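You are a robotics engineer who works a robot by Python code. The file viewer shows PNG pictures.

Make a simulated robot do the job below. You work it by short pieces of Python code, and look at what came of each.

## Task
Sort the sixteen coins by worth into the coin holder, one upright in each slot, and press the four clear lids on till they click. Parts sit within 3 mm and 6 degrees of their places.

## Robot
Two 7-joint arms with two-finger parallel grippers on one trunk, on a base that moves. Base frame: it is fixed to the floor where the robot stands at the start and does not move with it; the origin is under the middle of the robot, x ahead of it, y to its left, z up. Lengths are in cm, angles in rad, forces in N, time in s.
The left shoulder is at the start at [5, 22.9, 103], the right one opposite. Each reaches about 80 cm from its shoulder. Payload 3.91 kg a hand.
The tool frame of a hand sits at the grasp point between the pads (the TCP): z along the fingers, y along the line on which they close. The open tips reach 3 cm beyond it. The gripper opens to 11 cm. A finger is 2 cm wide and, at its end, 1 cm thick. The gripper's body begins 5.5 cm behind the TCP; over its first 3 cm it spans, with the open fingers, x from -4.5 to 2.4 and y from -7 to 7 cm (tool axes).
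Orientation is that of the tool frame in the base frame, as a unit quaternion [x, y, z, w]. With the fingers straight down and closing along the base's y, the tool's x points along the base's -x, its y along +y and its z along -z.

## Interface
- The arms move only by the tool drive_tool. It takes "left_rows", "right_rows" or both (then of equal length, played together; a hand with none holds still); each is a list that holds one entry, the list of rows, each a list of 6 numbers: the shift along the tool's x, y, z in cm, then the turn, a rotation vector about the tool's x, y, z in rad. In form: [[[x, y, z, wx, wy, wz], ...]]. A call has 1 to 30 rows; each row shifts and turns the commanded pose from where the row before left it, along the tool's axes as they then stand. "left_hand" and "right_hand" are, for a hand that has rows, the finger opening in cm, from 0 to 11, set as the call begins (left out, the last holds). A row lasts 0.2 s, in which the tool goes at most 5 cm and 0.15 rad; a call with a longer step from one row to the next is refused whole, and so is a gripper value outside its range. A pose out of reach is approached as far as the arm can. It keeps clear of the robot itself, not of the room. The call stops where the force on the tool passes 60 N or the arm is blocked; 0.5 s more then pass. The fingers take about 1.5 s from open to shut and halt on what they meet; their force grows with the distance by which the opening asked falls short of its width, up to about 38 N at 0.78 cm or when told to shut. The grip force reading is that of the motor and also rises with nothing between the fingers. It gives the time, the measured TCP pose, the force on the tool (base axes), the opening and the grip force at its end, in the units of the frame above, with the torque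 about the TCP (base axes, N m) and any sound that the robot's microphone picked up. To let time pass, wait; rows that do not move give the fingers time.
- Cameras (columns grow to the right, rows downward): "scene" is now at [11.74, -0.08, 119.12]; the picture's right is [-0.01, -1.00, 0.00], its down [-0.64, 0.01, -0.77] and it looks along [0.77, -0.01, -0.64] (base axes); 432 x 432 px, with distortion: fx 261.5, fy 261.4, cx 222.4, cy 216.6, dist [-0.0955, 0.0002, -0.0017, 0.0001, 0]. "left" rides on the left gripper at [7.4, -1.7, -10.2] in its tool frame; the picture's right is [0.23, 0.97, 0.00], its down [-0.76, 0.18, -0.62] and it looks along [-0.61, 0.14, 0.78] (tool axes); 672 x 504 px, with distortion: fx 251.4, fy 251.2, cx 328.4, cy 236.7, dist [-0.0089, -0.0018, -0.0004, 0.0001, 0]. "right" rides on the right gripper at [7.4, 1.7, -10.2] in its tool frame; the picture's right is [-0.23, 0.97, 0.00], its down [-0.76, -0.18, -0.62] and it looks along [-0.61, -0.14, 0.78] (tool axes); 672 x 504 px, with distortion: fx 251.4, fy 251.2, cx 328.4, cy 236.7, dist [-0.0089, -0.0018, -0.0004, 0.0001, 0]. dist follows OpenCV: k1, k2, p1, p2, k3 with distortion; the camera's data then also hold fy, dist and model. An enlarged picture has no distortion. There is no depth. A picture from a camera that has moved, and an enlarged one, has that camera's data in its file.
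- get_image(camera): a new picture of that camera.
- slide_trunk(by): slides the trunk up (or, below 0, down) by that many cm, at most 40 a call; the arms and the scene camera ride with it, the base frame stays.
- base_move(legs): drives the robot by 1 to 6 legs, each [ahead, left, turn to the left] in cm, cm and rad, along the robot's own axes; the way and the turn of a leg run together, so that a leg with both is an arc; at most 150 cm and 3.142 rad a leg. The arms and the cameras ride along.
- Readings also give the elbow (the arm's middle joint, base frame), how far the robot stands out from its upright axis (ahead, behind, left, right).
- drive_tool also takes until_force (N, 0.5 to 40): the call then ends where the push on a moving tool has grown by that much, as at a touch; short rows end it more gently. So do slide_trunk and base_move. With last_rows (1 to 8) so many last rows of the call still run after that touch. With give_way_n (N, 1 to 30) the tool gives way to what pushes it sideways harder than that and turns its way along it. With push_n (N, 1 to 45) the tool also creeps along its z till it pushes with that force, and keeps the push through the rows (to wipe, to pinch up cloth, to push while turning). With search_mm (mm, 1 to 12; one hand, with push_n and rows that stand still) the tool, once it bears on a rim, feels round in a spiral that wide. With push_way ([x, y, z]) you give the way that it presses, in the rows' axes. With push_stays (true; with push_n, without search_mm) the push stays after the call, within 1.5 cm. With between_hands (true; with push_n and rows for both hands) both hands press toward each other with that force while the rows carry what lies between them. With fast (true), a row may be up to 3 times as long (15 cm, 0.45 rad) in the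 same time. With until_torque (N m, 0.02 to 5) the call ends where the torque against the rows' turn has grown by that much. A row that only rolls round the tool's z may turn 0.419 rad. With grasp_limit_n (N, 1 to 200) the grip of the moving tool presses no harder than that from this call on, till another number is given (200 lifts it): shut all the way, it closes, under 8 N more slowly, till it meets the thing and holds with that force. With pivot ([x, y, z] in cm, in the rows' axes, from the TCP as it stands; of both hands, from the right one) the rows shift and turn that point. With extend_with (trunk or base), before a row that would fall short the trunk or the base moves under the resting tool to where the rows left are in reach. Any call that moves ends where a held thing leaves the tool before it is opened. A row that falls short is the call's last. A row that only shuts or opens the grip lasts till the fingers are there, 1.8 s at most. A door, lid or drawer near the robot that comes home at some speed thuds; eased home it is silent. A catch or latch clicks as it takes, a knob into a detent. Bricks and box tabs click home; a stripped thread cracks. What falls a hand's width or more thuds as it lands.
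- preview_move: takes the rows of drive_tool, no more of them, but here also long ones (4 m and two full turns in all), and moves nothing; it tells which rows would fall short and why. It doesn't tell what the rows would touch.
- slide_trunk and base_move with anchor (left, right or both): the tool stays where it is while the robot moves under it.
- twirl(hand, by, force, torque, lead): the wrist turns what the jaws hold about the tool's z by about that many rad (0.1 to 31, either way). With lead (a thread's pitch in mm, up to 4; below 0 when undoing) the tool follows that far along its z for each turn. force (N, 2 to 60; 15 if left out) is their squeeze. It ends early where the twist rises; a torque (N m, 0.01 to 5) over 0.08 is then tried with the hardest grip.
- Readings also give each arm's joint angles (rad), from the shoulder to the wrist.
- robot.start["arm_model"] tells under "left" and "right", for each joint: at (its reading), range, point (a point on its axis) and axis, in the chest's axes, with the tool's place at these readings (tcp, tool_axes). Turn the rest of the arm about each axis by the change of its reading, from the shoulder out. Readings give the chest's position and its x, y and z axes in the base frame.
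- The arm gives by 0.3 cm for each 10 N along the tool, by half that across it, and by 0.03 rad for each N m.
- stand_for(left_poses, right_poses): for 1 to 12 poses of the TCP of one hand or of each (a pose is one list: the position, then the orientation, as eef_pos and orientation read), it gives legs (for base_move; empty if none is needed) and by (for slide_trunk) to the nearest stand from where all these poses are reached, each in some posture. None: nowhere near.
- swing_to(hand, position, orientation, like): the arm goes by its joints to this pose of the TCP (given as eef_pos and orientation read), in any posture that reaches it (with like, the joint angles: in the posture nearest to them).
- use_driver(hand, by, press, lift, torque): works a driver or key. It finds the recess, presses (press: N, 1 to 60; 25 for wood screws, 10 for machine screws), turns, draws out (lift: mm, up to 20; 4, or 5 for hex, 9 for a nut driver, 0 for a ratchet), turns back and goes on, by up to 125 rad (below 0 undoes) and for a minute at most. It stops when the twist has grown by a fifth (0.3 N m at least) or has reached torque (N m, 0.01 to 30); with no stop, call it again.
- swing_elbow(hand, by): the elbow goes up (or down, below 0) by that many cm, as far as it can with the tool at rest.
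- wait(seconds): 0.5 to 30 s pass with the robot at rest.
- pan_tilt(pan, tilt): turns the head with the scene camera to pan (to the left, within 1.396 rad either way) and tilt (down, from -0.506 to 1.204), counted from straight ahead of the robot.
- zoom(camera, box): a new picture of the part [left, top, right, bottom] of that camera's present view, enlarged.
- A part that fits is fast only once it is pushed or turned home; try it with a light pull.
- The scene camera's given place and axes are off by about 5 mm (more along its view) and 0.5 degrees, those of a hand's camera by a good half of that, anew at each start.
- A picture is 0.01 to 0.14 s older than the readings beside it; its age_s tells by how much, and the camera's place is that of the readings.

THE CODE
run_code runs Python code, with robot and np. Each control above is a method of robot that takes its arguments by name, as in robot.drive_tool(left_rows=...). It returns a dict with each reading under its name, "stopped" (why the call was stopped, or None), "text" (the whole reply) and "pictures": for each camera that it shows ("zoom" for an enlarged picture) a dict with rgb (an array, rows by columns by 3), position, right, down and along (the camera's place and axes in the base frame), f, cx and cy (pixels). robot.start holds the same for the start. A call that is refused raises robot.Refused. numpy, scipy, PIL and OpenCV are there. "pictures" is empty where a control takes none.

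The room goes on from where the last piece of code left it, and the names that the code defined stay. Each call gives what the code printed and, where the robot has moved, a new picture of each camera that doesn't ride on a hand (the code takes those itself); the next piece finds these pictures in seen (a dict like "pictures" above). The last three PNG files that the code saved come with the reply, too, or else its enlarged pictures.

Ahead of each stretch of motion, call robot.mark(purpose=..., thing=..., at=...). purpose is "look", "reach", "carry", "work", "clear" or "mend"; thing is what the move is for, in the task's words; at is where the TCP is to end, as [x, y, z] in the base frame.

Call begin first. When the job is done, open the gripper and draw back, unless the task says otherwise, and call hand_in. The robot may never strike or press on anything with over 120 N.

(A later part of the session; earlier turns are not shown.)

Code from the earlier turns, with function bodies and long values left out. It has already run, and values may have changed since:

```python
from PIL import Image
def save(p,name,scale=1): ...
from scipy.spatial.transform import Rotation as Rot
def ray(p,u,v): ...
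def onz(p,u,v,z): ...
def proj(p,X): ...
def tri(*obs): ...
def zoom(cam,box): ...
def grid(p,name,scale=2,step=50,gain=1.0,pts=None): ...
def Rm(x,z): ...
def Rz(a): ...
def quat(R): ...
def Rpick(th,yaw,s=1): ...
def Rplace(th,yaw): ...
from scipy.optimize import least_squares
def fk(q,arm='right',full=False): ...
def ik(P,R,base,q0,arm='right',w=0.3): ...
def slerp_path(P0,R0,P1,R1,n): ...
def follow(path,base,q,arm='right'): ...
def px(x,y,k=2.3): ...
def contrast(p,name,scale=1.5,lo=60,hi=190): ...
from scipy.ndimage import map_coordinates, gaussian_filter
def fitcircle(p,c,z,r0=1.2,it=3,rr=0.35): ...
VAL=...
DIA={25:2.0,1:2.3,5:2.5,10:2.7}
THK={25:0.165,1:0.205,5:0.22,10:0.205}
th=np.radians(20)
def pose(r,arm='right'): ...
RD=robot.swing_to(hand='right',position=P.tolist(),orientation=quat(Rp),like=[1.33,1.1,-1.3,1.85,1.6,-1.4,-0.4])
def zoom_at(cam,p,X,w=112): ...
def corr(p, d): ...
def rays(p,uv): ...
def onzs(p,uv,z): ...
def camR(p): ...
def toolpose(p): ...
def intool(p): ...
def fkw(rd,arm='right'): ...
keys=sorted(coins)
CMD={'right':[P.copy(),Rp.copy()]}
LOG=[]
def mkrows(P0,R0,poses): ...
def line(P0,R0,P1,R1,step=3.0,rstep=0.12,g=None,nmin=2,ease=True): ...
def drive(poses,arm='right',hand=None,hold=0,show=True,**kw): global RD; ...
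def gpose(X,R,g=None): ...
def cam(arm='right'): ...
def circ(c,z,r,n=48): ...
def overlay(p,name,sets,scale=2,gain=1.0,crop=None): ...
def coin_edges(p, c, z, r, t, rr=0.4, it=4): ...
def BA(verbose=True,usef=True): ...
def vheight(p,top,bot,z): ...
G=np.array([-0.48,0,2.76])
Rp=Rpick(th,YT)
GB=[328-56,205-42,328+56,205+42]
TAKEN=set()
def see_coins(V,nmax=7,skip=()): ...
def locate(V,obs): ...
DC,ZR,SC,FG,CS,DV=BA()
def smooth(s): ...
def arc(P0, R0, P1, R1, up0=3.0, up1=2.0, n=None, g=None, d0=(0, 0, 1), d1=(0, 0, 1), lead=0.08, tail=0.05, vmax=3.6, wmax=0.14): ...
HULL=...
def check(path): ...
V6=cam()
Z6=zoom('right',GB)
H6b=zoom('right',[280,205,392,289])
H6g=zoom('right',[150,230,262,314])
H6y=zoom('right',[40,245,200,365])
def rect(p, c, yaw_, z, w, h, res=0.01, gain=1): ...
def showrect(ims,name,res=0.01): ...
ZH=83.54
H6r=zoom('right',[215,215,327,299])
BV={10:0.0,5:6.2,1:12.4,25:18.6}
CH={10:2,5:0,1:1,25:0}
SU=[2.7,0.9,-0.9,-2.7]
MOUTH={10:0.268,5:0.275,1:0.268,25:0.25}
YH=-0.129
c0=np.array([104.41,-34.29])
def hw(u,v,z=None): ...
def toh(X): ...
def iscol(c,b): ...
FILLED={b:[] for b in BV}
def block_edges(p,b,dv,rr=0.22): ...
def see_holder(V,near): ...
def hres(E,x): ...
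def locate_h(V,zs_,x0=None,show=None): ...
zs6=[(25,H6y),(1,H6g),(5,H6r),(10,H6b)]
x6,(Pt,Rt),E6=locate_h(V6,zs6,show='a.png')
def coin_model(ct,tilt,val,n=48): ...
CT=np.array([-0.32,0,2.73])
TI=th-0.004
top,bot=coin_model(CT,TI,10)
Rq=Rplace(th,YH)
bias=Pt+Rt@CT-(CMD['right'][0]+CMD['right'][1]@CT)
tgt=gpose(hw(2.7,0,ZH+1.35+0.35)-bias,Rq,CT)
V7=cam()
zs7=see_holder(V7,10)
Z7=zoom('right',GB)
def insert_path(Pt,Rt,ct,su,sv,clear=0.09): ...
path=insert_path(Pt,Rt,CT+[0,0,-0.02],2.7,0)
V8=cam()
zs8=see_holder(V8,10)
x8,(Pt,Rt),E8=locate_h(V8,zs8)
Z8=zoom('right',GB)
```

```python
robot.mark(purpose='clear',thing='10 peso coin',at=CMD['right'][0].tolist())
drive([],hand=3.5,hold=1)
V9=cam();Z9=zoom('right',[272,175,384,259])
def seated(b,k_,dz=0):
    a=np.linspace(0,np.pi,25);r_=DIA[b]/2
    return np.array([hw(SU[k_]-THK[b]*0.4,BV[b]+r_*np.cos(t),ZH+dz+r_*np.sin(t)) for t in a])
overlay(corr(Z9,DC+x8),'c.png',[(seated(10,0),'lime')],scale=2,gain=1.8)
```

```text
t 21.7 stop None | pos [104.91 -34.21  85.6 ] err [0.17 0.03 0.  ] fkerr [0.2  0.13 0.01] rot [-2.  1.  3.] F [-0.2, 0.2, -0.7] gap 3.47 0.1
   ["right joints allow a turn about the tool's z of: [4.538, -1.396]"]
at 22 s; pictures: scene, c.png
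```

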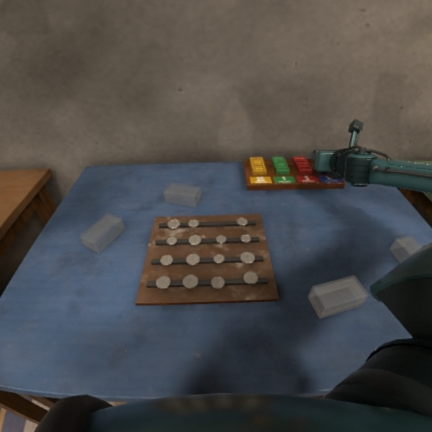

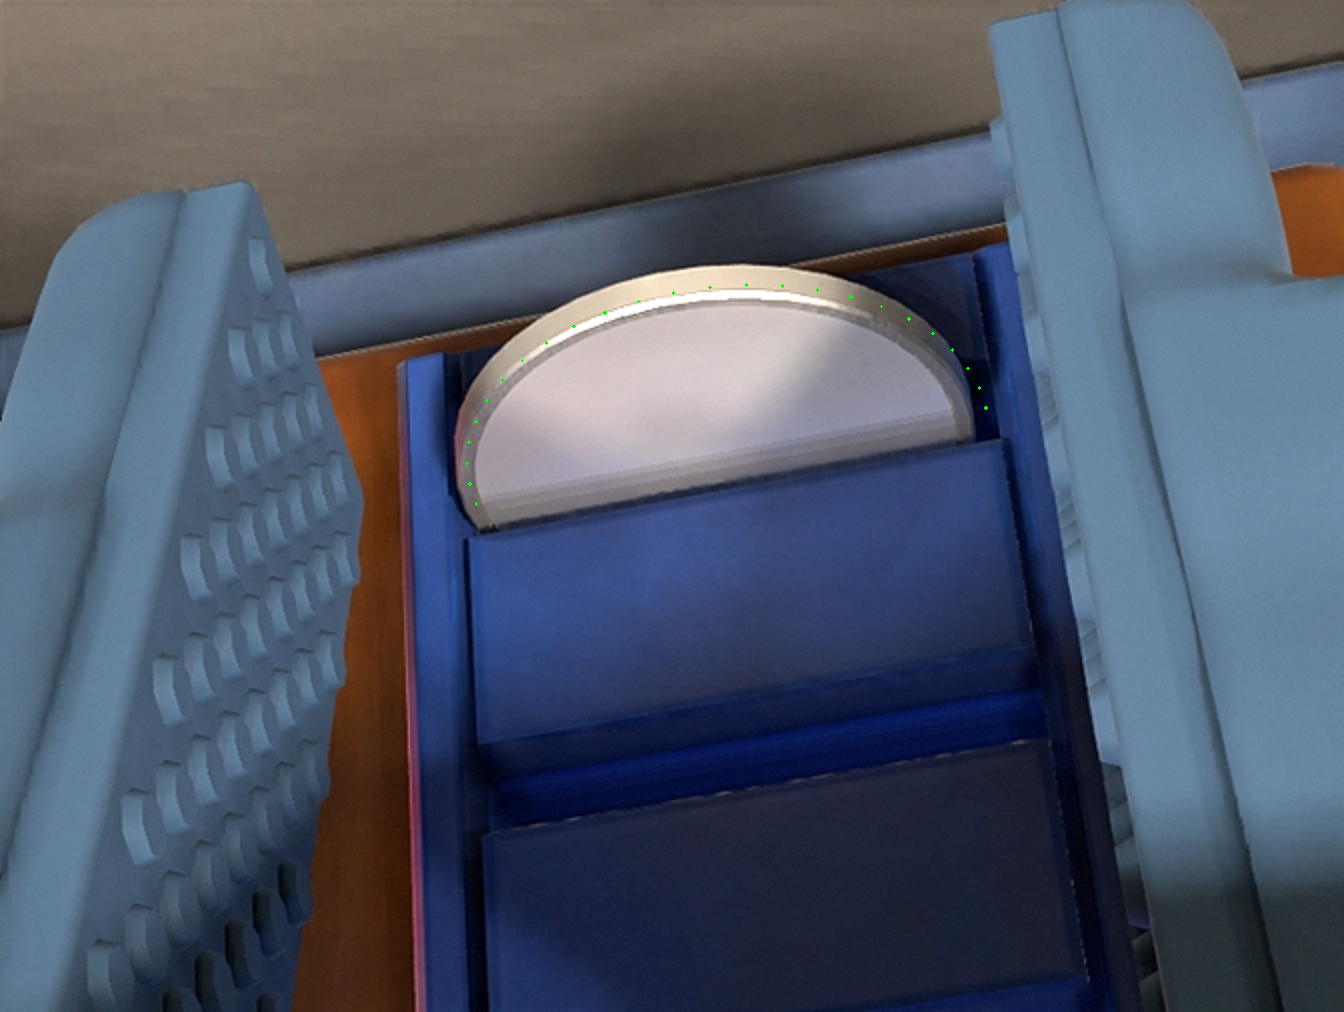

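```python
FILLED[10].append(0)
FING=lambda gap:np.array([[x,s*(gap/2+t),z] for x in(-1,1) for s in(-1,1) for t in(0,1) for z in(3,1,-1)])
def clearance(path,gap,ct=None,val=None,skip0=0,skip1=0):
    # lowest gap of hand and held coin over standing coins, block tops and the table things
    worst=(99,None);P0,R0=CMD['right'];dense=[]
    for P1,R1 in path: dense+=slerp_path(P0,R0,P1,R1,4);P0,R0=P1,R1
    pts=np.r_[HULL,FING(gap)]
    if ct is not None: pts=np.r_[pts,coin_model(ct,th,val,12)[0]]
    for i,(P,R) in enumerate(dense):
        if i<skip0*4 or i>=len(dense)-skip1*4: continue
        X=P+pts@R.T;h=toh(X);floor=np.full(len(X),81.8)
        floor[(abs(h[:,0]+1.5)<7)&(h[:,1]>-4)&(h[:,1]<22.5)]=82.2
        for b in BV:
            floor[(abs(h[:,0])<4)&(abs(h[:,1]-BV[b])<2)]=ZH
            for k_ in FILLED[b]:
                dv=abs(h[:,1]-BV[b]);m=(abs(h[:,0]-SU[k_])<0.4)&(dv<DIA[b]/2+0.15)
                floor[m]=ZH+np.sqrt(np.maximum((DIA[b]/2+0.15)**2-dv[m]**2,0))
        c=(X[:,2]-floor).min()
        if c<worst[0]: worst=(round(c,2),i/4)
    return worst
PB=np.array([0.04,0.03,0.12])
def coinpos(key): return np.r_[CS[keys.index(key)],ZR+THK[VAL[key]]/2]
def name(key): return '25 cent coin' if VAL[key]==25 else '%d peso coin'%VAL[key]
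def look_pick(key):
    V=cam();ob=see_coins(V);x_,(Pt,Rt)=locate(V,ob)
    ct=Rt.T@(coinpos(key)-Pt);cor=min((Pt+Rt@[1,s,3])[2] for s in(-2,2))-(ZR-0.7)
    own=[e for k_,e in ob if k_==key]
    off=(onzs(corr(own[0]['p'],DC+x_),own[0]['uv'],ZR+0.9*THK[VAL[key]])[:,:2] if own else None)
    if own: off=least_squares(lambda c:np.linalg.norm(off-c,axis=1)-SC*DIA[VAL[key]]/2,coinpos(key)[:2],loss='cauchy',f_scale=0.01).x-coinpos(key)[:2]
    print('  n',len(ob),'own off',off,'true-cmd',Pt-CMD['right'][0],'coin in tool',ct,'corner %.2f'%cor)
    return V,Pt,Rt,ct,cor,own
def reach(key,Gk=None):
    Gk=G if Gk is None else Gk
    gap=DIA[VAL[key]]+0.8
    tgt=gpose(coinpos(key)+[0,0,1.3]-PB,Rp,Gk)
    path=arc(*CMD['right'],*tgt,up0=4.0,up1=3.0,d0=(-0.25,0.03,1),lead=0.12,tail=0.08)
    print('path',len(path),'clear',clearance(path,gap,skip0=1))
    robot.mark(purpose='reach',thing=name(key),at=(tgt[0]-[0,0,1.3]).tolist())
    drive(path,hand=gap);assert RD['stopped'] is None
    V,Pt,Rt,ct,cor,own=look_pick(key);assert own and abs(ct[1])<0.35
    d=coinpos(key)-(Pt+Rt@Gk);d[2]=-(cor-0.03)
    P0,R0=CMD['right']
    drive([(P0+np.r_[d[:2]*a,d[2]*b],R0) for a,b in((0.8,0.3),(1,0.7),(1,1))]);assert RD['stopped'] is None
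    return look_pick(key)
def drive(poses,arm='right',hand=None,hold=0,show=True,**kw):
    global RD
    P0,R0=CMD[arm]
    rows=mkrows(P0,R0,poses)+[[0.]*6]*hold
    a={arm+'_rows':[rows]}
    if hand is not None: a[arm+'_hand']=float(hand)
    RD=robot.drive_tool(**a,**kw)
    if poses: CMD[arm]=[poses[-1][0].copy(),poses[-1][1].copy()]
    Pm,Rm_=pose(RD,arm)
    LOG.append((arm,CMD[arm][0].copy(),CMD[arm][1].copy(),RD))
    if show:
        print('t',RD['t'],'stop',RD['stopped'],'| pos',Pm,'err',Pm-CMD[arm][0],'rot',(Rot.from_matrix(Rm_@CMD[arm][1].T).as_rotvec()*1000).round(0),'F',RD[arm+'_force'],'gap',RD[arm+'_finger_gap'],RD[arm+'_grasp_force'])
        extra=[l for l in RD['text'].split('\n') if not l.startswith(('t:','left_','right_','trunk travel','robot x','stands out','chest','head pan','right joints allow','left joints allow'))]
        if extra: print('  ',extra)
    return RD
key=(3,0)
V,Pt,Rt,ct,cor,own=reach(key)
print(RD['right_joint angles'])
Zp=zoom('right',GB);overlay(corr(intool(Zp),DC),'c.png',[(coin_model(ct,th,VAL[key])[0],'lime')],scale=1.5,gain=1.5)
```

```text
path 19 clear (np.float64(0.28), 18.75)
t 25.8 stop None | pos [88.09  6.26 85.11] err [ 0.07  0.11 -0.13] rot [ 0.  6. -1.] F [-0.6, -0.3, -0.1] gap 3.47 0.0
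  n 7 own off [-0. -0.] true-cmd [-0.02  0.04  0.04] coin in tool [-0.06 -0.08  3.91] corner 1.28
t 26.7 stop None | pos [88.08  6.23 83.99] err [-0.01  0.09  0.  ] rot [0. 3. 2.] F [0.8, -1.1, -0.2] gap 3.47 0.0
  n 6 own off None true-cmd [-0.    0.07  0.04] coin in tool [-0.47  0.01  2.71] corner 0.03
[1.236, 0.784, -1.143, 1.717, 1.443, -1.449, -0.23]
at 27 s; pictures: scene, c.png
```

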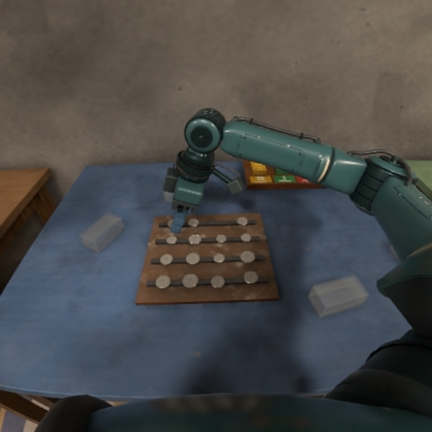

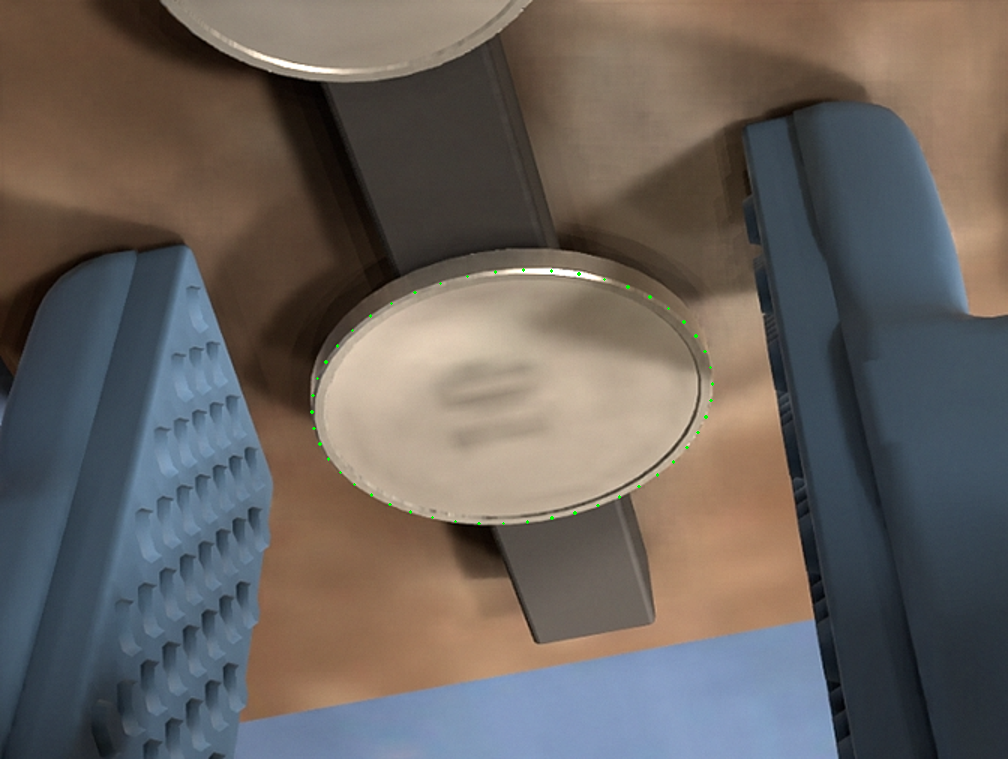

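```python
QB=np.array([-0.06,-0.02,-0.03])
def grip_carry(key,ct,Rt):
    global CT,TI,PICS
    b=VAL[key];k_=len(FILLED[b])
    drive([],hand=0,hold=1,grasp_limit_n=10)
    gap=RD['right_finger_gap'];assert DIA[b]-0.22<gap<DIA[b]+0.02,gap
    TAKEN.add(key)
    CT=np.array([ct[0],0,ct[2]])+np.array([-0.015,0,-0.01]);n=Rt.T@[0,0,-1];TI=np.arctan2(n[0],n[2])
    top,bot=coin_model(CT,TI,b)
    Za=zoom('right',GB);PICS=[overlay(corr(intool(Za),DC),None,[(top,'lime')],scale=1.4,gain=1.5,crop=(130,100,530,400))]
    tgt=gpose(hw(SU[k_],BV[b],ZH+DIA[b]/2+0.45)-QB,Rq,CT)
    path=arc(*CMD['right'],*tgt,up0=5.0,up1=2.6,g=CT,d1=(-0.25,0.03,1),lead=0.08,tail=0.08)
    print('path',len(path),'clear',clearance(path,gap,CT,b,skip0=2))
    robot.mark(purpose='carry',thing=name(key),at=(tgt[0]-[0,0,1]).tolist())
    drive(path);assert RD['stopped'] is None and abs(RD['right_finger_gap']-gap)<0.06
    return look_place(b,k_)
def look_place(b,k_):
    global XH
    V=cam();zs_=see_holder(V,b);XH,(Pt,Rt),E=locate_h(V,zs_)
    print('  true-cmd',Pt-CMD['right'][0],'coin-slot',toh(Pt+Rt@CT)[0]-[SU[k_],BV[b],0],'corner %.2f'%toh(Pt+Rt@[-1,0,3])[0,2])
    Za=zoom('right',GB);PICS.append(overlay(corr(intool(Za),DC),None,[(coin_model(CT,TI,b)[0],'lime')],scale=1.4,gain=1.6,crop=(130,100,530,400)))
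    return Pt,Rt
def insert(key,Pt,Rt):
    b=VAL[key];k_=len(FILLED[b])
    h=toh(Pt+Rt@CT)[0]-[SU[k_],BV[b],0];assert abs(h[:2]).max()<0.35
    drive(insert_path(Pt,Rt,CT,SU[k_],BV[b],clear=0.1),until_force=4)
    return look_place(b,k_)
def montage(name='a.png'):
    w,h=PICS[0].size;W=Image.new('RGB',(2*w,h*((len(PICS)+1)//2)))
    for i,im in enumerate(PICS): W.paste(im,((i%2)*w,(i//2)*h))
    W.save(name)
Pt,Rt=grip_carry(key,ct,Rt)
Pt,Rt=insert(key,Pt,Rt);montage()
```

```text
t 27.7 stop None | pos [88.09  6.22 83.99] err [-0.    0.08  0.  ] rot [0. 3. 2.] F [0.1, -0.4, 0.4] gap 2.61 9.6
path 19 clear (np.float64(0.49), 18.75)
t 32.0 stop None | pos [103.06 -33.74  86.8 ] err [0.05 0.34 0.05] rot [-0.  1. -3.] F [0.1, 0.4, 0.2] gap 2.61 9.3
  holder fit n 94 77 mad 0.005 0.008 x [ 0.54 -0.28 -0.44  0.34  0.14  0.14]
  true-cmd [-0.12  0.18  0.05] coin-slot [-0.09  0.19  1.87] corner 1.28
  shift [ 0.07 -0.2   0.  ] down -1.18
t 33.5 stop None | pos [103.07 -34.23  85.6 ] err [-0.    0.05  0.04] rot [-1.  0. -6.] F [0.9, 1.2, -0.2] gap 2.61 9.5
  holder fit n 107 100 mad 0.006 0.008 x [ 1.07  0.35  0.22 -0.35  0.39 -0.45]
  true-cmd [-0.1  -0.02 -0.07] coin-slot [ 0.05 -0.21  0.57] corner -0.01
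at 33 s; pictures: scene, a.png
```

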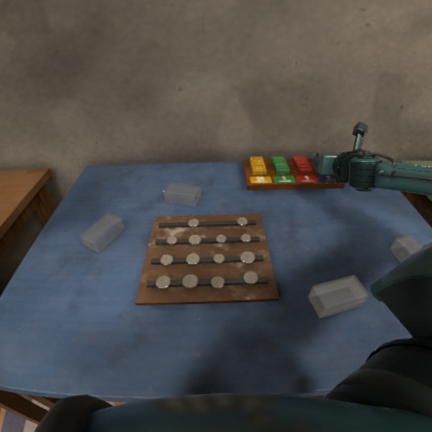

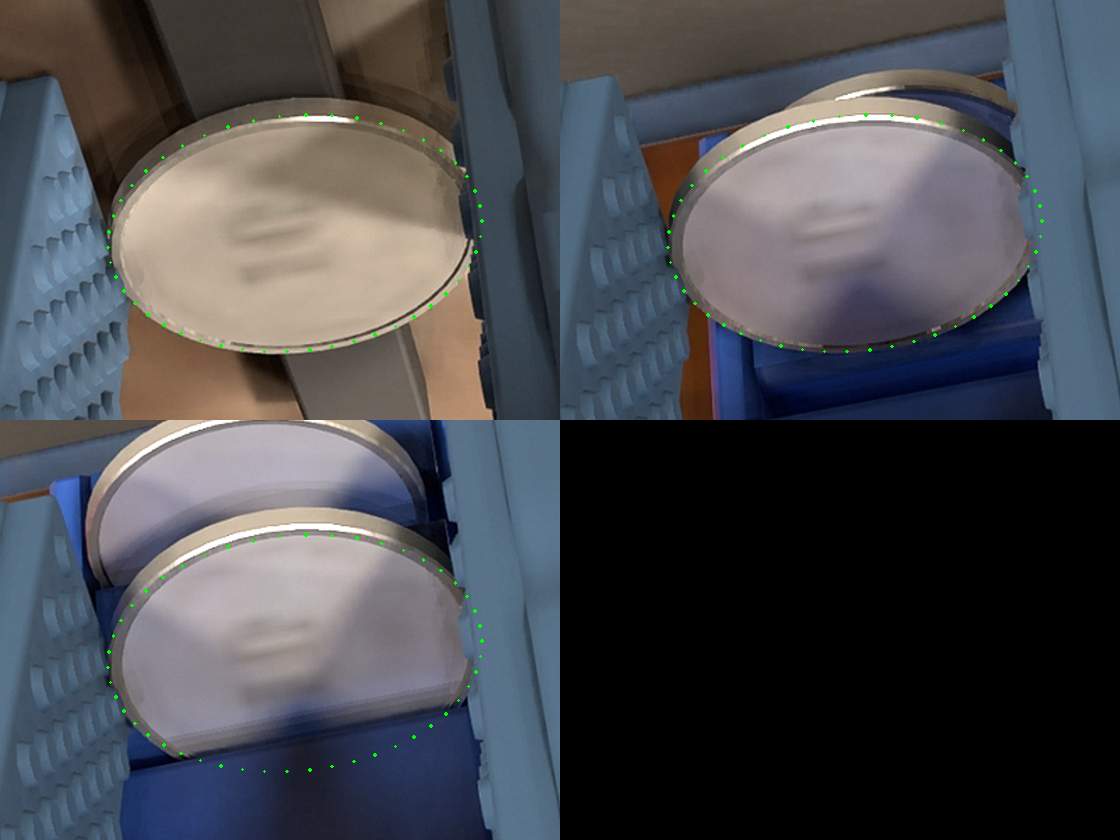

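```python
def release(key,nextkey=None):
    b=VAL[key];k_=len(FILLED[b])
    robot.mark(purpose='clear',thing=name(key),at=CMD['right'][0].tolist())
    drive([],hand=DIA[b]+0.8,hold=1)
    Z=zoom('right',[272,170,384,254]);FILLED[b].append(k_)
    im=overlay(corr(Z,DC+XH),None,[(seated(b,j),'lime') for j in FILLED[b]],scale=1.4,gain=1.7,crop=(130,70,530,370))
    return im
im=release(key);im.save('a.png')
```

```text
t 34.0 stop None | pos [103.24 -34.36  85.6 ] err [ 0.17 -0.08  0.04] rot [-1.  0. -6.] F [0.2, -0.5, 0.7] gap 3.49 0.1
at 34 s; pictures: scene, a.png
```

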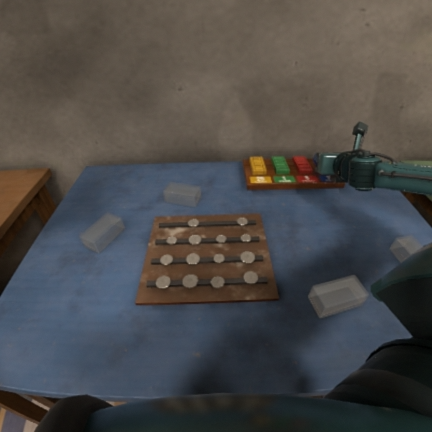

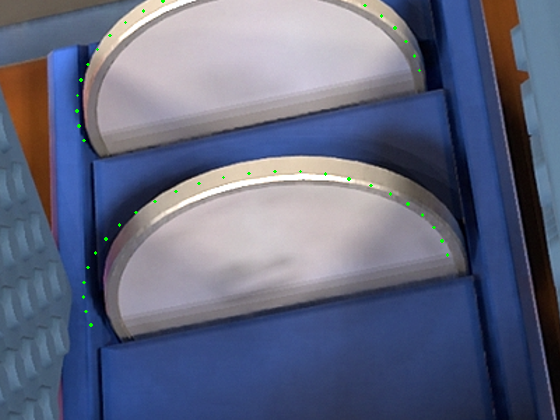

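```python
FIN=[np.array([-0.03,0.02,-0.11]),np.array([-0.10,-0.02,-0.07])];HOV=[]
def insert(key,Pt,Rt,clear=0.07):
    b=VAL[key];k_=len(FILLED[b])
    h=toh(Pt+Rt@CT)[0]-[SU[k_],BV[b],0];assert abs(h[:2]).max()<0.4
    P0,R0=CMD['right'];e=Pt-P0;HOV.append(e)
    pred=0.7*np.mean(FIN[-4:],0)+0.3*e
    drive(insert_path(P0+pred,Rt,CT,SU[k_]-0.01,BV[b],clear=clear),until_force=4)
    Pt,Rt=look_place(b,k_)
    if RD['stopped'] is None: FIN.append(Pt-CMD['right'][0])
    return Pt,Rt
def cycle(key,Gk=None):
    global QB
    V,Pt,Rt,ct,cor,own=reach(key,Gk)
    assert cor<0.16 and -0.72<ct[0]<-0.25 and ct[2]<2.84 and abs(ct[1])<0.25,(ct,cor)
    QB=np.mean(FIN[-4:],0)
    Pt,Rt=grip_carry(key,ct,Rt)
    Pt,Rt=insert(key,Pt,Rt);montage()
PB=np.array([0.02,0.04,0.08])
key=(1,3);cycle(key)
```

```text
path 19 clear (np.float64(0.32), 18.75)
t 38.3 stop None | pos [76.32 -7.22 85.27] err [-0.02 -0.   -0.01] rot [-3.  3. -1.] F [0.2, 0.0, -0.5] gap 3.49 0.0
  n 4 own off [-0.   -0.01] true-cmd [-0.04 -0.05  0.02] coin in tool [-0.17 -0.06  3.96] corner 1.30
t 39.4 stop None | pos [76.39 -7.16 84.09] err [-0.01 -0.04  0.09] rot [-3.  3.  0.] F [-1.0, -0.4, 0.6] gap 3.49 0.1
  n 3 own off [-0.   -0.01] true-cmd [-0.03  0.05  0.14] coin in tool [-0.36  0.    2.8 ] corner 0.15
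t 40.3 stop None | pos [76.4  -7.17 84.07] err [-0.   -0.05  0.07] rot [-3.  3.  0.] F [0.7, -0.5, -0.5] gap 2.58 9.2
path 19 clear (np.float64(0.55), 18.75)
t 44.6 stop None | pos [101.   -33.91  86.84] err [-0.11 -0.06  0.11] rot [-3.  1.  5.] F [0.7, -0.4, -0.2] gap 2.58 9.1
  holder fit n 113 110 mad 0.006 0.008 x [ 1.04  0.73 -0.31 -0.39  0.28  0.94]
  true-cmd [-0.12 -0.11 -0.05] coin-slot [-0.04 -0.12  1.84] corner 1.18
  shift [0.01 0.03 0.  ] down -1.07
t 45.9 stop None | pos [101.19 -33.86  85.7 ] err [ 0.07 -0.04  0.04] rot [-3.  1.  5.] F [0.4, 0.7, -0.1] gap 2.58 9.3
  holder fit n 116 117 mad 0.005 0.008 x [-0.27 -0.08 -0.4  -0.57 -0.58  0.47]
  true-cmd [-0.09  0.01 -0.01] coin-slot [-0.02  0.04  0.81] corner 0.14
at 46 s; pictures: scene, a.png
```

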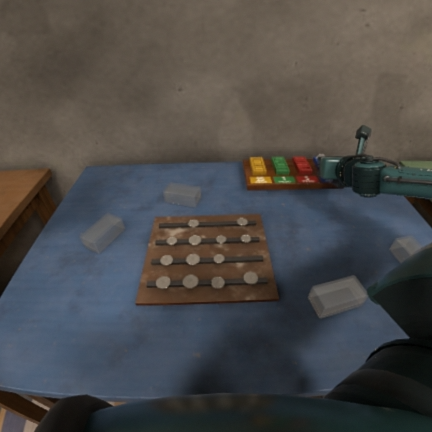

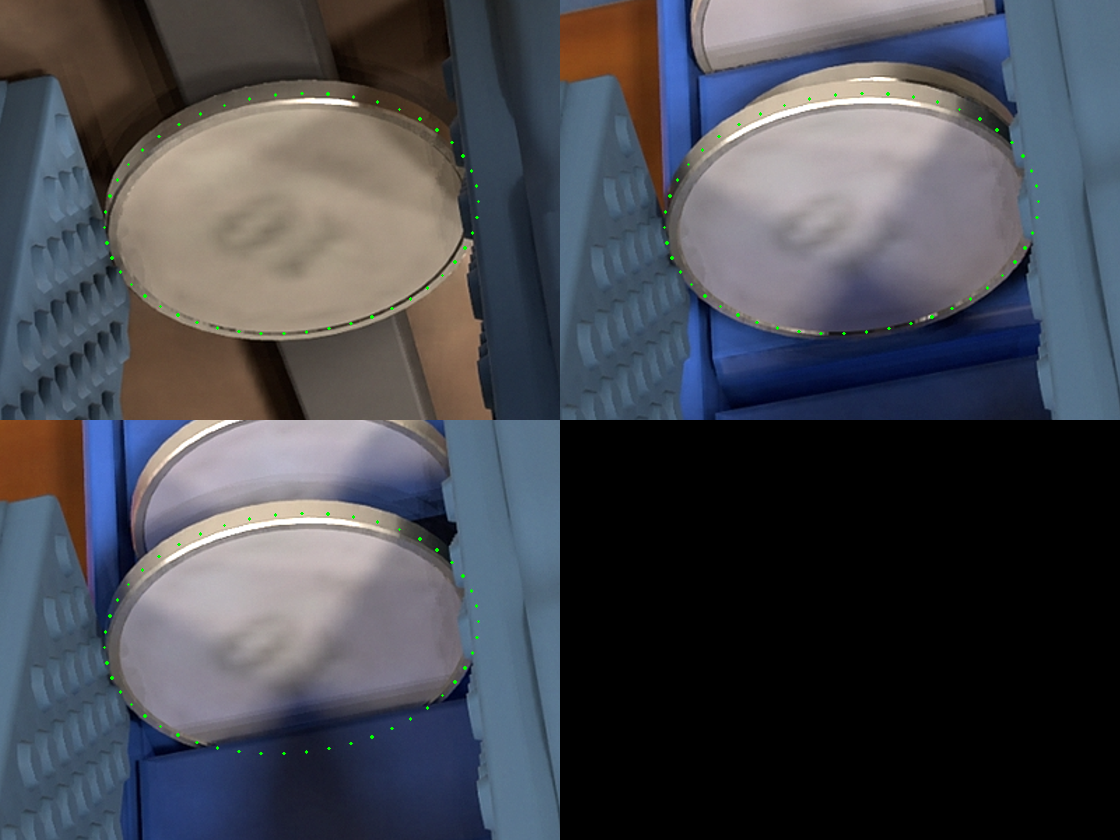

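```python
def refine_ct(Za,ct,ti,b):
    p=corr(intool(Za),DC);g=gaussian_filter(np.asarray(Za['rgb']).astype(float)[...,2],0.8)
    nt=np.array([np.sin(ti),0,np.cos(ti)]);n=72
    a=np.linspace(0,2*np.pi,n,endpoint=False);sel=np.abs(np.sin(a))<0.8
    top=coin_model(ct,ti,b,n)[0];uv=proj(p,top);c=uv.mean(0)
    tg=np.roll(uv,-1,0)-np.roll(uv,1,0);nm=np.c_[tg[:,1],-tg[:,0]];nm/=np.linalg.norm(nm,axis=1)[:,None];nm*=np.sign(((uv-c)*nm).sum(1))[:,None]
    ts=np.linspace(-11,11,89);pts=[]
    for i in np.where(sel)[0]:
        q=uv[i]+ts[:,None]*nm[i];d=-np.gradient(map_coordinates(g,[q[:,1],q[:,0]],order=1));pts.append(q[np.argmax(d)])
    pts=np.array(pts)
    def f(x):
        u2=proj(p,coin_model(ct+x[0]*nt+[0,x[1],0],ti+x[2],b,n)[0])[sel];r_=((u2-pts)*nm[sel]).sum(1)
        return np.r_[np.sign(r_)*np.sqrt(np.log1p((r_/0.8)**2)),x[2]/0.01]
    s=least_squares(f,np.zeros(3),x_scale=[.01,.01,.01])
    print('  grip shift n %.3f y %.3f tilt %.3f'%tuple(s.x))
    return ct+s.x[0]*nt+[0,s.x[1],0],ti+s.x[2]
def grip_carry(key,ct,Rt):
    global CT,TI,PICS
    b=VAL[key];k_=len(FILLED[b])
    drive([],hand=0,hold=1,grasp_limit_n=10)
    gap=RD['right_finger_gap'];assert DIA[b]-0.22<gap<DIA[b]+0.02,gap
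    TAKEN.add(key)
    n=Rt.T@[0,0,-1];Za=zoom('right',GB)
    CT,TI=refine_ct(Za,np.array([ct[0],0,ct[2]]),np.arctan2(n[0],n[2]),b)
    PICS=[overlay(corr(intool(Za),DC),None,[(coin_model(CT,TI,b)[0],'lime')],scale=1.4,gain=1.5,crop=(130,100,530,400))]
    assert abs(TI-th)<0.06
    tgt=gpose(hw(SU[k_],BV[b],ZH+DIA[b]/2+0.45)-QB,Rq,CT)
    path=arc(*CMD['right'],*tgt,up0=5.0,up1=2.6,g=CT,d1=(-0.25,0.03,1),lead=0.08,tail=0.08)
    cl=clearance(path,gap,CT,b,skip0=2);print('path',len(path),'clear',cl);assert cl[0]>0.25
    robot.mark(purpose='carry',thing=name(key),at=(tgt[0]-[0,0,1]).tolist())
    drive(path);assert RD['stopped'] is None and abs(RD['right_finger_gap']-gap)<0.06
    return look_place(b,k_)
def release(key):
    b=VAL[key];k_=len(FILLED[b])
    robot.mark(purpose='clear',thing=name(key),at=CMD['right'][0].tolist())
    drive([],hand=DIA[b]+0.8,hold=1)
    FILLED[b].append(k_)
    V=cam();x,_,E=locate_h(V,see_holder(V,b))
    Z=zoom('right',[272,170,384,254]);pc=corr(Z,DC+x)
    return overlay(pc,None,[(seated(b,j),'lime') for j in FILLED[b]],scale=1.4,gain=1.7,crop=(130,70,530,370))
im=release(key);im.save('a.png')
```

```text
t 46.5 stop None | pos [101.19 -33.86  85.68] err [ 0.07 -0.04  0.02] rot [-4.  1.  2.] F [0.1, -0.2, -0.4] gap 3.47 0.1
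  holder fit n 110 128 mad 0.005 0.008 x [ 0.06  0.04 -0.09 -0.81 -0.34  0.43]
at 47 s; pictures: scene, a.png
```

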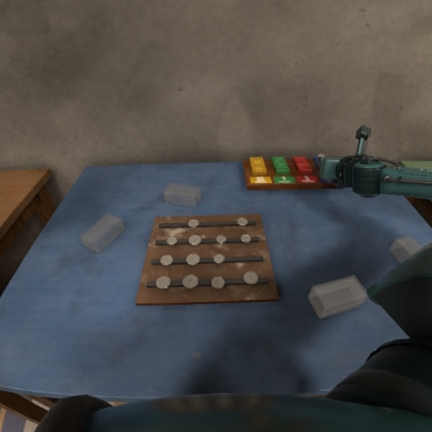

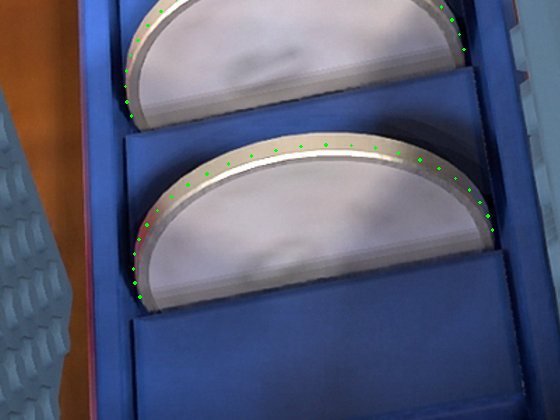

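```python
key=(0,1);cycle(key);print(RD['right_joint angles'])
```

```text
path 19 clear (np.float64(0.32), 18.75)
t 50.7 stop None | pos [72.72  3.59 85.45] err [-0.01 -0.1   0.17] rot [-0. -4.  4.] F [0.6, 0.3, 0.3] gap 3.47 0.1
  n 6 own off [-0.   -0.01] true-cmd [0.04 0.05 0.19] coin in tool [0.02 0.02 4.08] corner 1.48
t 51.8 stop None | pos [72.67  3.71 84.01] err [-0.04  0.03  0.18] rot [-0. -4.  4.] F [-0.9, 0.1, 1.4] gap 3.51 0.1
  n 4 own off [-0.  0.] true-cmd [-0.04  0.05  0.19] coin in tool [-0.51 -0.08  2.73] corner 0.03
t 52.9 stop None | pos [72.68  3.71 84.01] err [-0.03  0.03  0.18] rot [-0. -4.  4.] F [0.4, -0.8, -0.1] gap 2.59 9.8
  grip shift n -0.023 y 0.007 tilt -0.004
path 19 clear (np.float64(0.52), 18.75)
t 57.2 stop None | pos [ 99.53 -33.52  86.83] err [0.07 0.11 0.02] rot [2. 3. 1.] F [-0.7, 0.2, -0.3] gap 2.59 9.9
  holder fit n 114 118 mad 0.005 0.008 x [-0.08  0.59  0.29 -0.76  0.02  0.19]
  true-cmd [-0.12 -0.07 -0.12] coin-slot [-0.04 -0.07  1.74] corner 1.18
  shift [0.01 0.02 0.  ] down -1.15
t 58.7 stop None | pos [ 99.49 -33.53  85.64] err [ 0.02  0.08 -0.03] rot [ 3.  5. -1.] F [0.2, -0.2, 0.3] gap 2.59 9.5
  holder fit n 111 126 mad 0.005 0.008 x [ 0.33  0.2  -0.49 -0.97  0.64 -1.17]
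  true-cmd [-0.06  0.07 -0.05] coin-slot [0.   0.08 0.65] corner 0.10
[0.99, 1.665, -1.384, 1.876, 0.012, -0.667, -1.382]
at 59 s; pictures: scene, a.png
```

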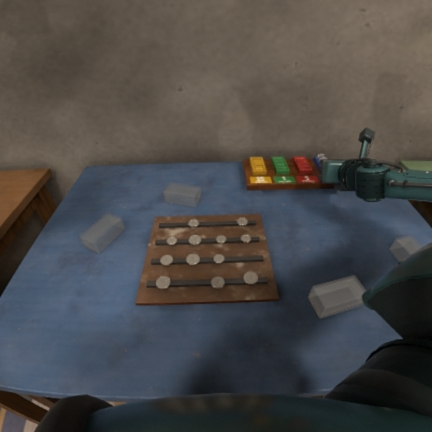

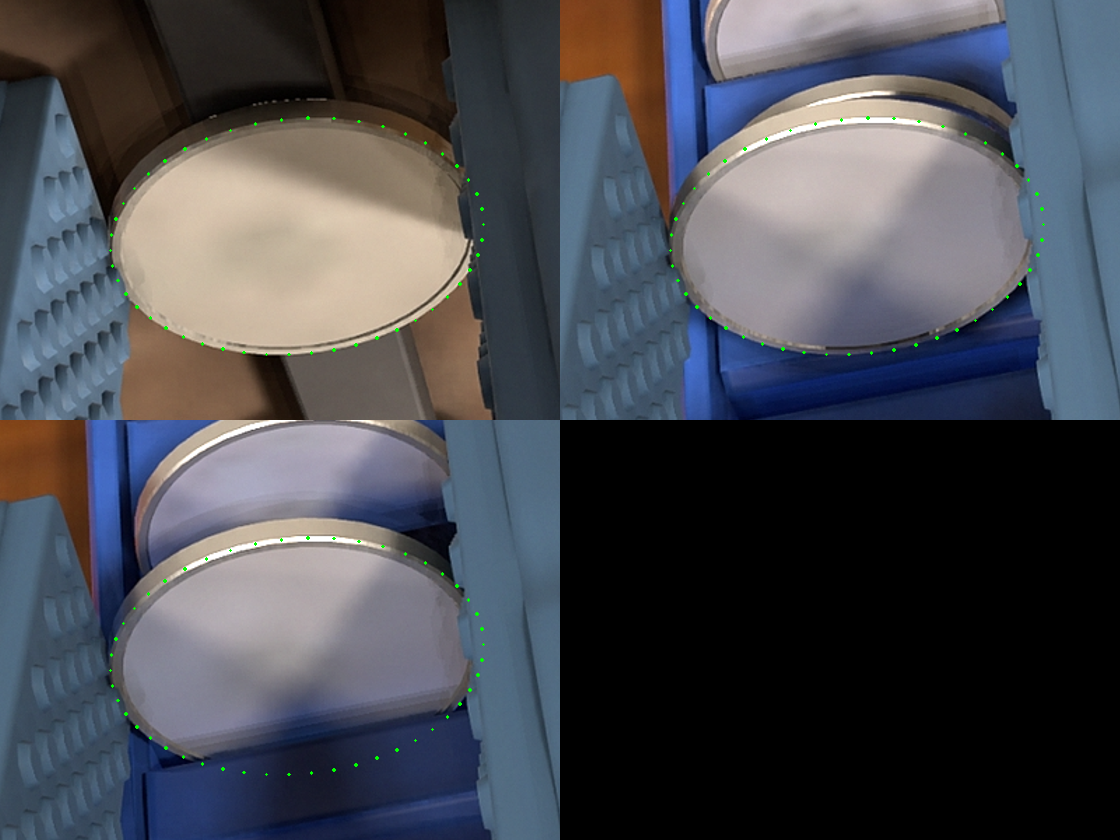

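```python
def step(prev,key,Gk=None):
    im=release(prev);im.save('b.png')
    cycle(key,Gk);PICS.append(im);montage('b.png')
def cycle(key,Gk=None):
    global QB
    V,Pt,Rt,ct,cor,own=reach(key,Gk)
    assert cor<0.17 and -0.72<ct[0]<-0.25 and ct[2]<2.84 and abs(ct[1])<0.25,(ct,cor)
    QB=np.mean(FIN[-4:],0)
    Pt,Rt=grip_carry(key,ct,Rt)
    Pt,Rt=insert(key,Pt,Rt)
step((0,1),(0,0));key=(0,0)
```

```text
t 59.2 stop None | pos [ 99.48 -33.54  85.61] err [ 0.01  0.07 -0.06] rot [ 1. -6. -2.] F [0.0, -0.7, -0.7] gap 3.47 0.1
  holder fit n 107 131 mad 0.005 0.008 x [ 0.45  0.68 -0.73 -0.58 -0.5   0.64]
path 19 clear (np.float64(0.32), 18.75)
t 63.6 stop None | pos [73.15  8.49 85.24] err [-0.07  0.16 -0.05] rot [-2.  2. -3.] F [-0.1, -0.4, 0.3] gap 3.46 0.0
  n 6 own off [ 0. -0.] true-cmd [-0.14  0.14  0.01] coin in tool [ 0.01 -0.17  3.89] corner 1.31
t 64.6 stop None | pos [73.4   8.3  83.99] err [ 0.02  0.07 -0.02] rot [-1.  2. -1.] F [0.6, -0.1, 0.4] gap 3.46 0.0
  n 3 own off [-0.   -0.01] true-cmd [-0.05  0.11  0.  ] coin in tool [-0.52  0.09  2.71] corner 0.02
t 65.8 stop None | pos [73.4   8.29 83.99] err [ 0.02  0.06 -0.02] rot [ 0.  4. -4.] F [-0.3, -0.7, -0.4] gap 2.42 10.5
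  grip shift n -0.041 y 0.007 tilt -0.003
path 19 clear (np.float64(0.52), 18.75)
t 70.1 stop None | pos [105.76 -28.27  87.02] err [ 0.12 -0.07  0.3 ] rot [ 1. -3.  5.] F [0.5, -0.2, -0.2] gap 2.4 10.5
  holder fit n 75 84 mad 0.006 0.006 x [ 0.31  0.75 -0.42 -0.34 -0.38  0.08]
  true-cmd [ 0.01 -0.2   0.15] coin-slot [ 0.11 -0.19  1.92] corner 1.37
  shift [-0.04  0.06  0.  ] down -1.15
t 71.4 stop None | pos [105.77 -28.09  85.72] err [0.17 0.06 0.15] rot [ 2. -3.  1.] F [-0.7, 0.1, 0.4] gap 2.4 10.4
  holder fit n 92 88 mad 0.007 0.009 x [ 1.81  1.03 -0.65 -0.83 -0.25 -0.38]
  true-cmd [-0.04 -0.06  0.11] coin-slot [-0.01 -0.02  0.73] corner 0.18
at 71 s; pictures: scene, b.png
```

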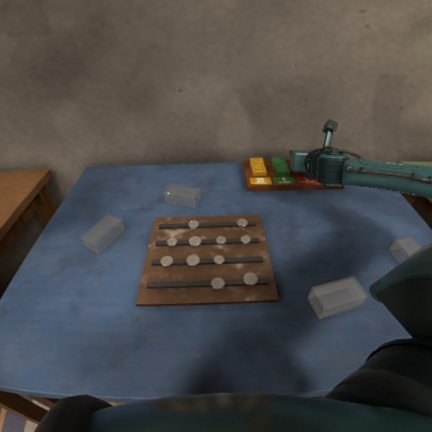

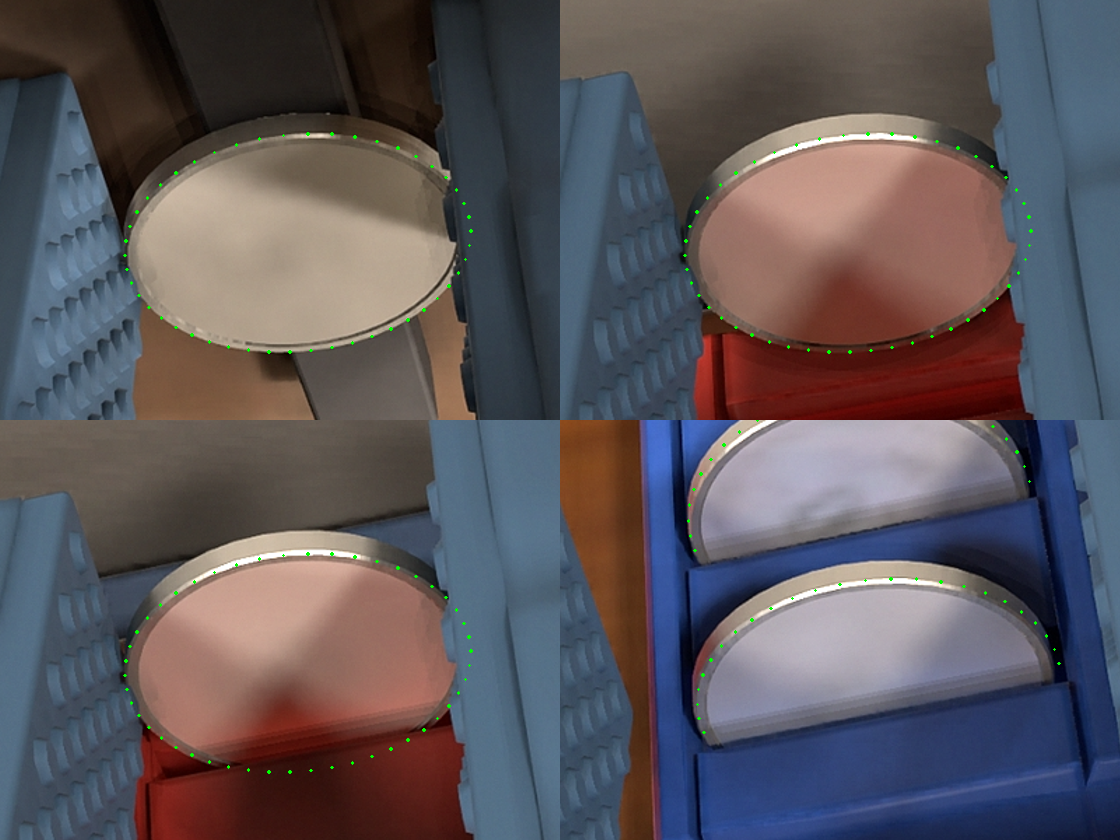

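```python
step((0,0),(1,1));key=(1,1)
```

```text
t 72.0 stop None | pos [105.77 -28.08  85.72] err [0.17 0.07 0.15] rot [ 2. -3.  1.] F [0.0, -0.1, 0.3] gap 3.3 0.2
  holder fit n 79 97 mad 0.005 0.008 x [ 1.71  1.32 -0.24 -0.95  0.03 -0.34]
path 19 clear (np.float64(0.32), 18.75)
t 76.2 stop None | pos [77.68  3.01 85.33] err [0.1  0.15 0.04] rot [1. 4. 2.] F [0.5, -0.7, -0.2] gap 3.3 0.2
  n 5 own off [-0.01 -0.  ] true-cmd [0.07 0.14 0.09] coin in tool [0.06 0.01 3.96] corner 1.38
t 77.4 stop None | pos [77.71  2.88 84.05] err [0.16 0.12 0.12] rot [1. 3. 5.] F [0.3, -0.7, 0.4] gap 3.3 0.0
  n 5 own off [ 0. -0.] true-cmd [0.13 0.12 0.13] coin in tool [-0.49  0.07  2.76] corner 0.07
t 78.3 stop None | pos [77.7   2.89 84.05] err [0.15 0.13 0.12] rot [1. 3. 5.] F [-0.9, 0.7, 0.3] gap 2.41 9.2
  grip shift n -0.010 y 0.006 tilt -0.004
path 19 clear (np.float64(0.47), 18.75)
t 82.5 stop None | pos [103.57 -28.    86.67] err [-0.21 -0.06  0.02] rot [ 0. -4.  2.] F [0.0, 0.4, -0.5] gap 2.36 9.1
  holder fit n 108 122 mad 0.006 0.008 x [ 0.86  0.26  0.   -0.25 -0.17 -1.1 ]
  true-cmd [-0.26 -0.08 -0.11] coin-slot [-0.18 -0.1   1.61] corner 1.04
  shift [0.04 0.02 0.  ] down -1.04
t 83.7 stop None | pos [103.88 -27.85  85.63] err [0.06 0.07 0.02] rot [ 0. -4.  2.] F [-0.3, 0.3, -0.1] gap 2.36 9.1
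  holder fit n 100 135 mad 0.006 0.008 x [ 0.47  1.   -0.78 -0.43  0.38  0.43]
  true-cmd [-0.15  0.01 -0.02] coin-slot [-0.04  0.04  0.65] corner 0.09
at 84 s; pictures: scene, b.png
```

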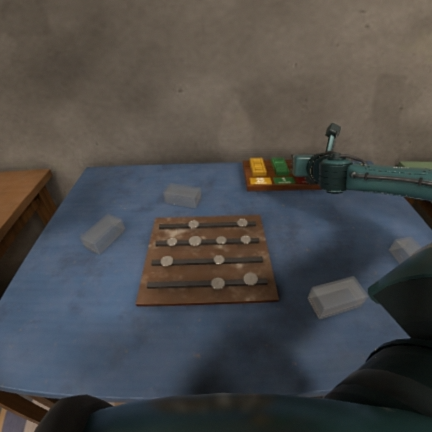

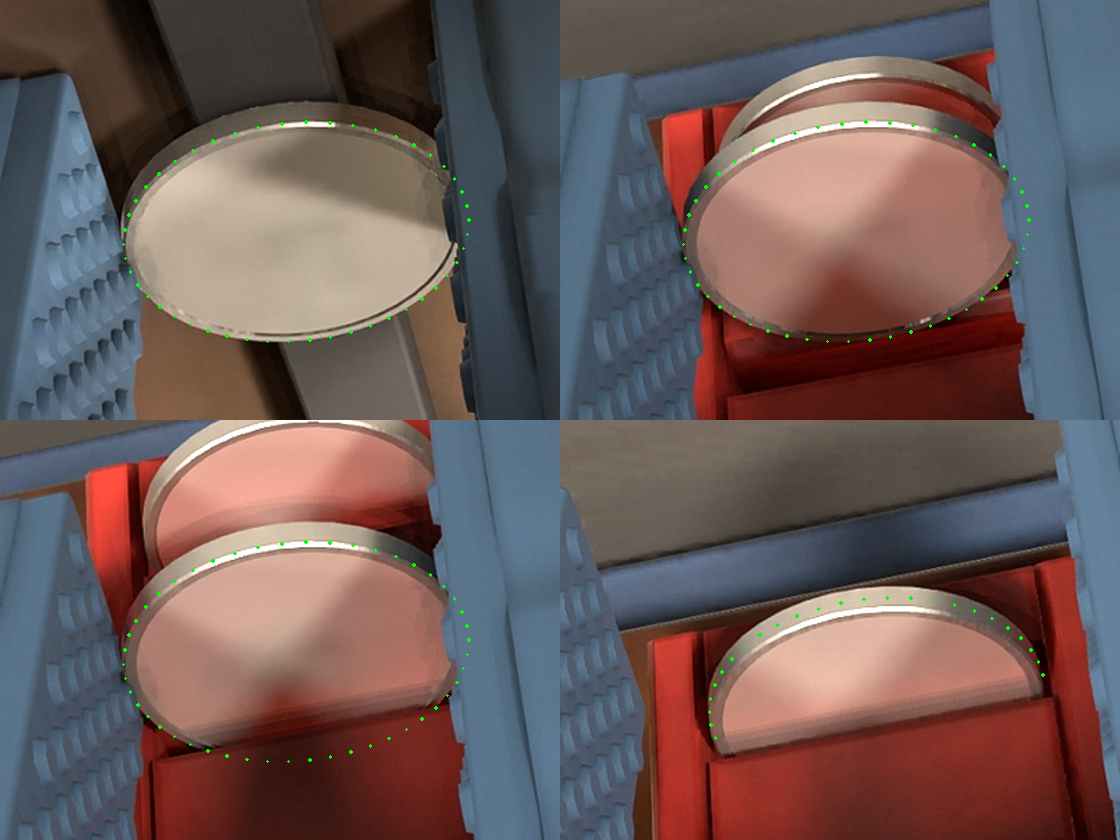

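```python
step((1,1),(2,1));key=(2,1)
```

```text
t 84.3 stop None | pos [103.75 -28.07  85.59] err [-0.07 -0.15 -0.02] rot [ 2. -3.  4.] F [0.2, 0.7, 0.0] gap 3.29 0.1
  holder fit n 91 147 mad 0.006 0.009 x [ 1.18  0.96  0.15  0.18  0.36 -0.18]
path 19 clear (np.float64(0.32), 18.75)
t 88.5 stop None | pos [82.76  2.08 85.45] err [0.25 0.   0.16] rot [ 3. -0.  1.] F [0.5, -0.5, -0.2] gap 3.29 0.1
  n 6 own off [-0. -0.] true-cmd [0.11 0.11 0.16] coin in tool [0.07 0.07 4.03] corner 1.46
t 89.5 stop None | pos [82.52  2.17 84.01] err [0.09 0.17 0.15] rot [1. 0. 6.] F [0.4, -0.1, 0.3] gap 3.29 0.0
  n 4 own off [-0.  0.] true-cmd [0.08 0.03 0.13] coin in tool [-0.59 -0.01  2.72] corner 0.00
t 90.4 stop None | pos [82.52  2.15 84.  ] err [0.09 0.15 0.14] rot [1. 0. 6.] F [0.3, 0.3, -0.2] gap 2.41 6.6
  grip shift n -0.011 y 0.006 tilt -0.003
path 19 clear (np.float64(0.45), 18.75)
t 94.7 stop None | pos [102.06 -27.76  86.87] err [-0.02 -0.03  0.15] rot [-3. -1. -3.] F [-0.3, -0.2, 0.7] gap 2.41 6.8
  holder fit n 105 154 mad 0.006 0.007 x [ 0.2   0.54  0.91 -0.33 -0.09 -0.39]
  true-cmd [-0.07 -0.1   0.06] coin-slot [ 0.03 -0.11  1.76] corner 1.27
  shift [-0.02  0.04  0.  ] down -1.16
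t 96.0 stop None | pos [102.04 -27.66  85.68] err [-0.02  0.03  0.13] rot [-2. -1. -2.] F [-2.1, 1.8, -0.7] gap 2.41 6.1
  holder fit n 112 155 mad 0.004 0.008 x [ 0.49 -0.37 -0.47 -0.13  0.66 -0.23]
  true-cmd [-0.07 -0.04  0.11] coin-slot [ 0.01 -0.01  0.64] corner 0.16
at 96 s; pictures: scene, b.png
```

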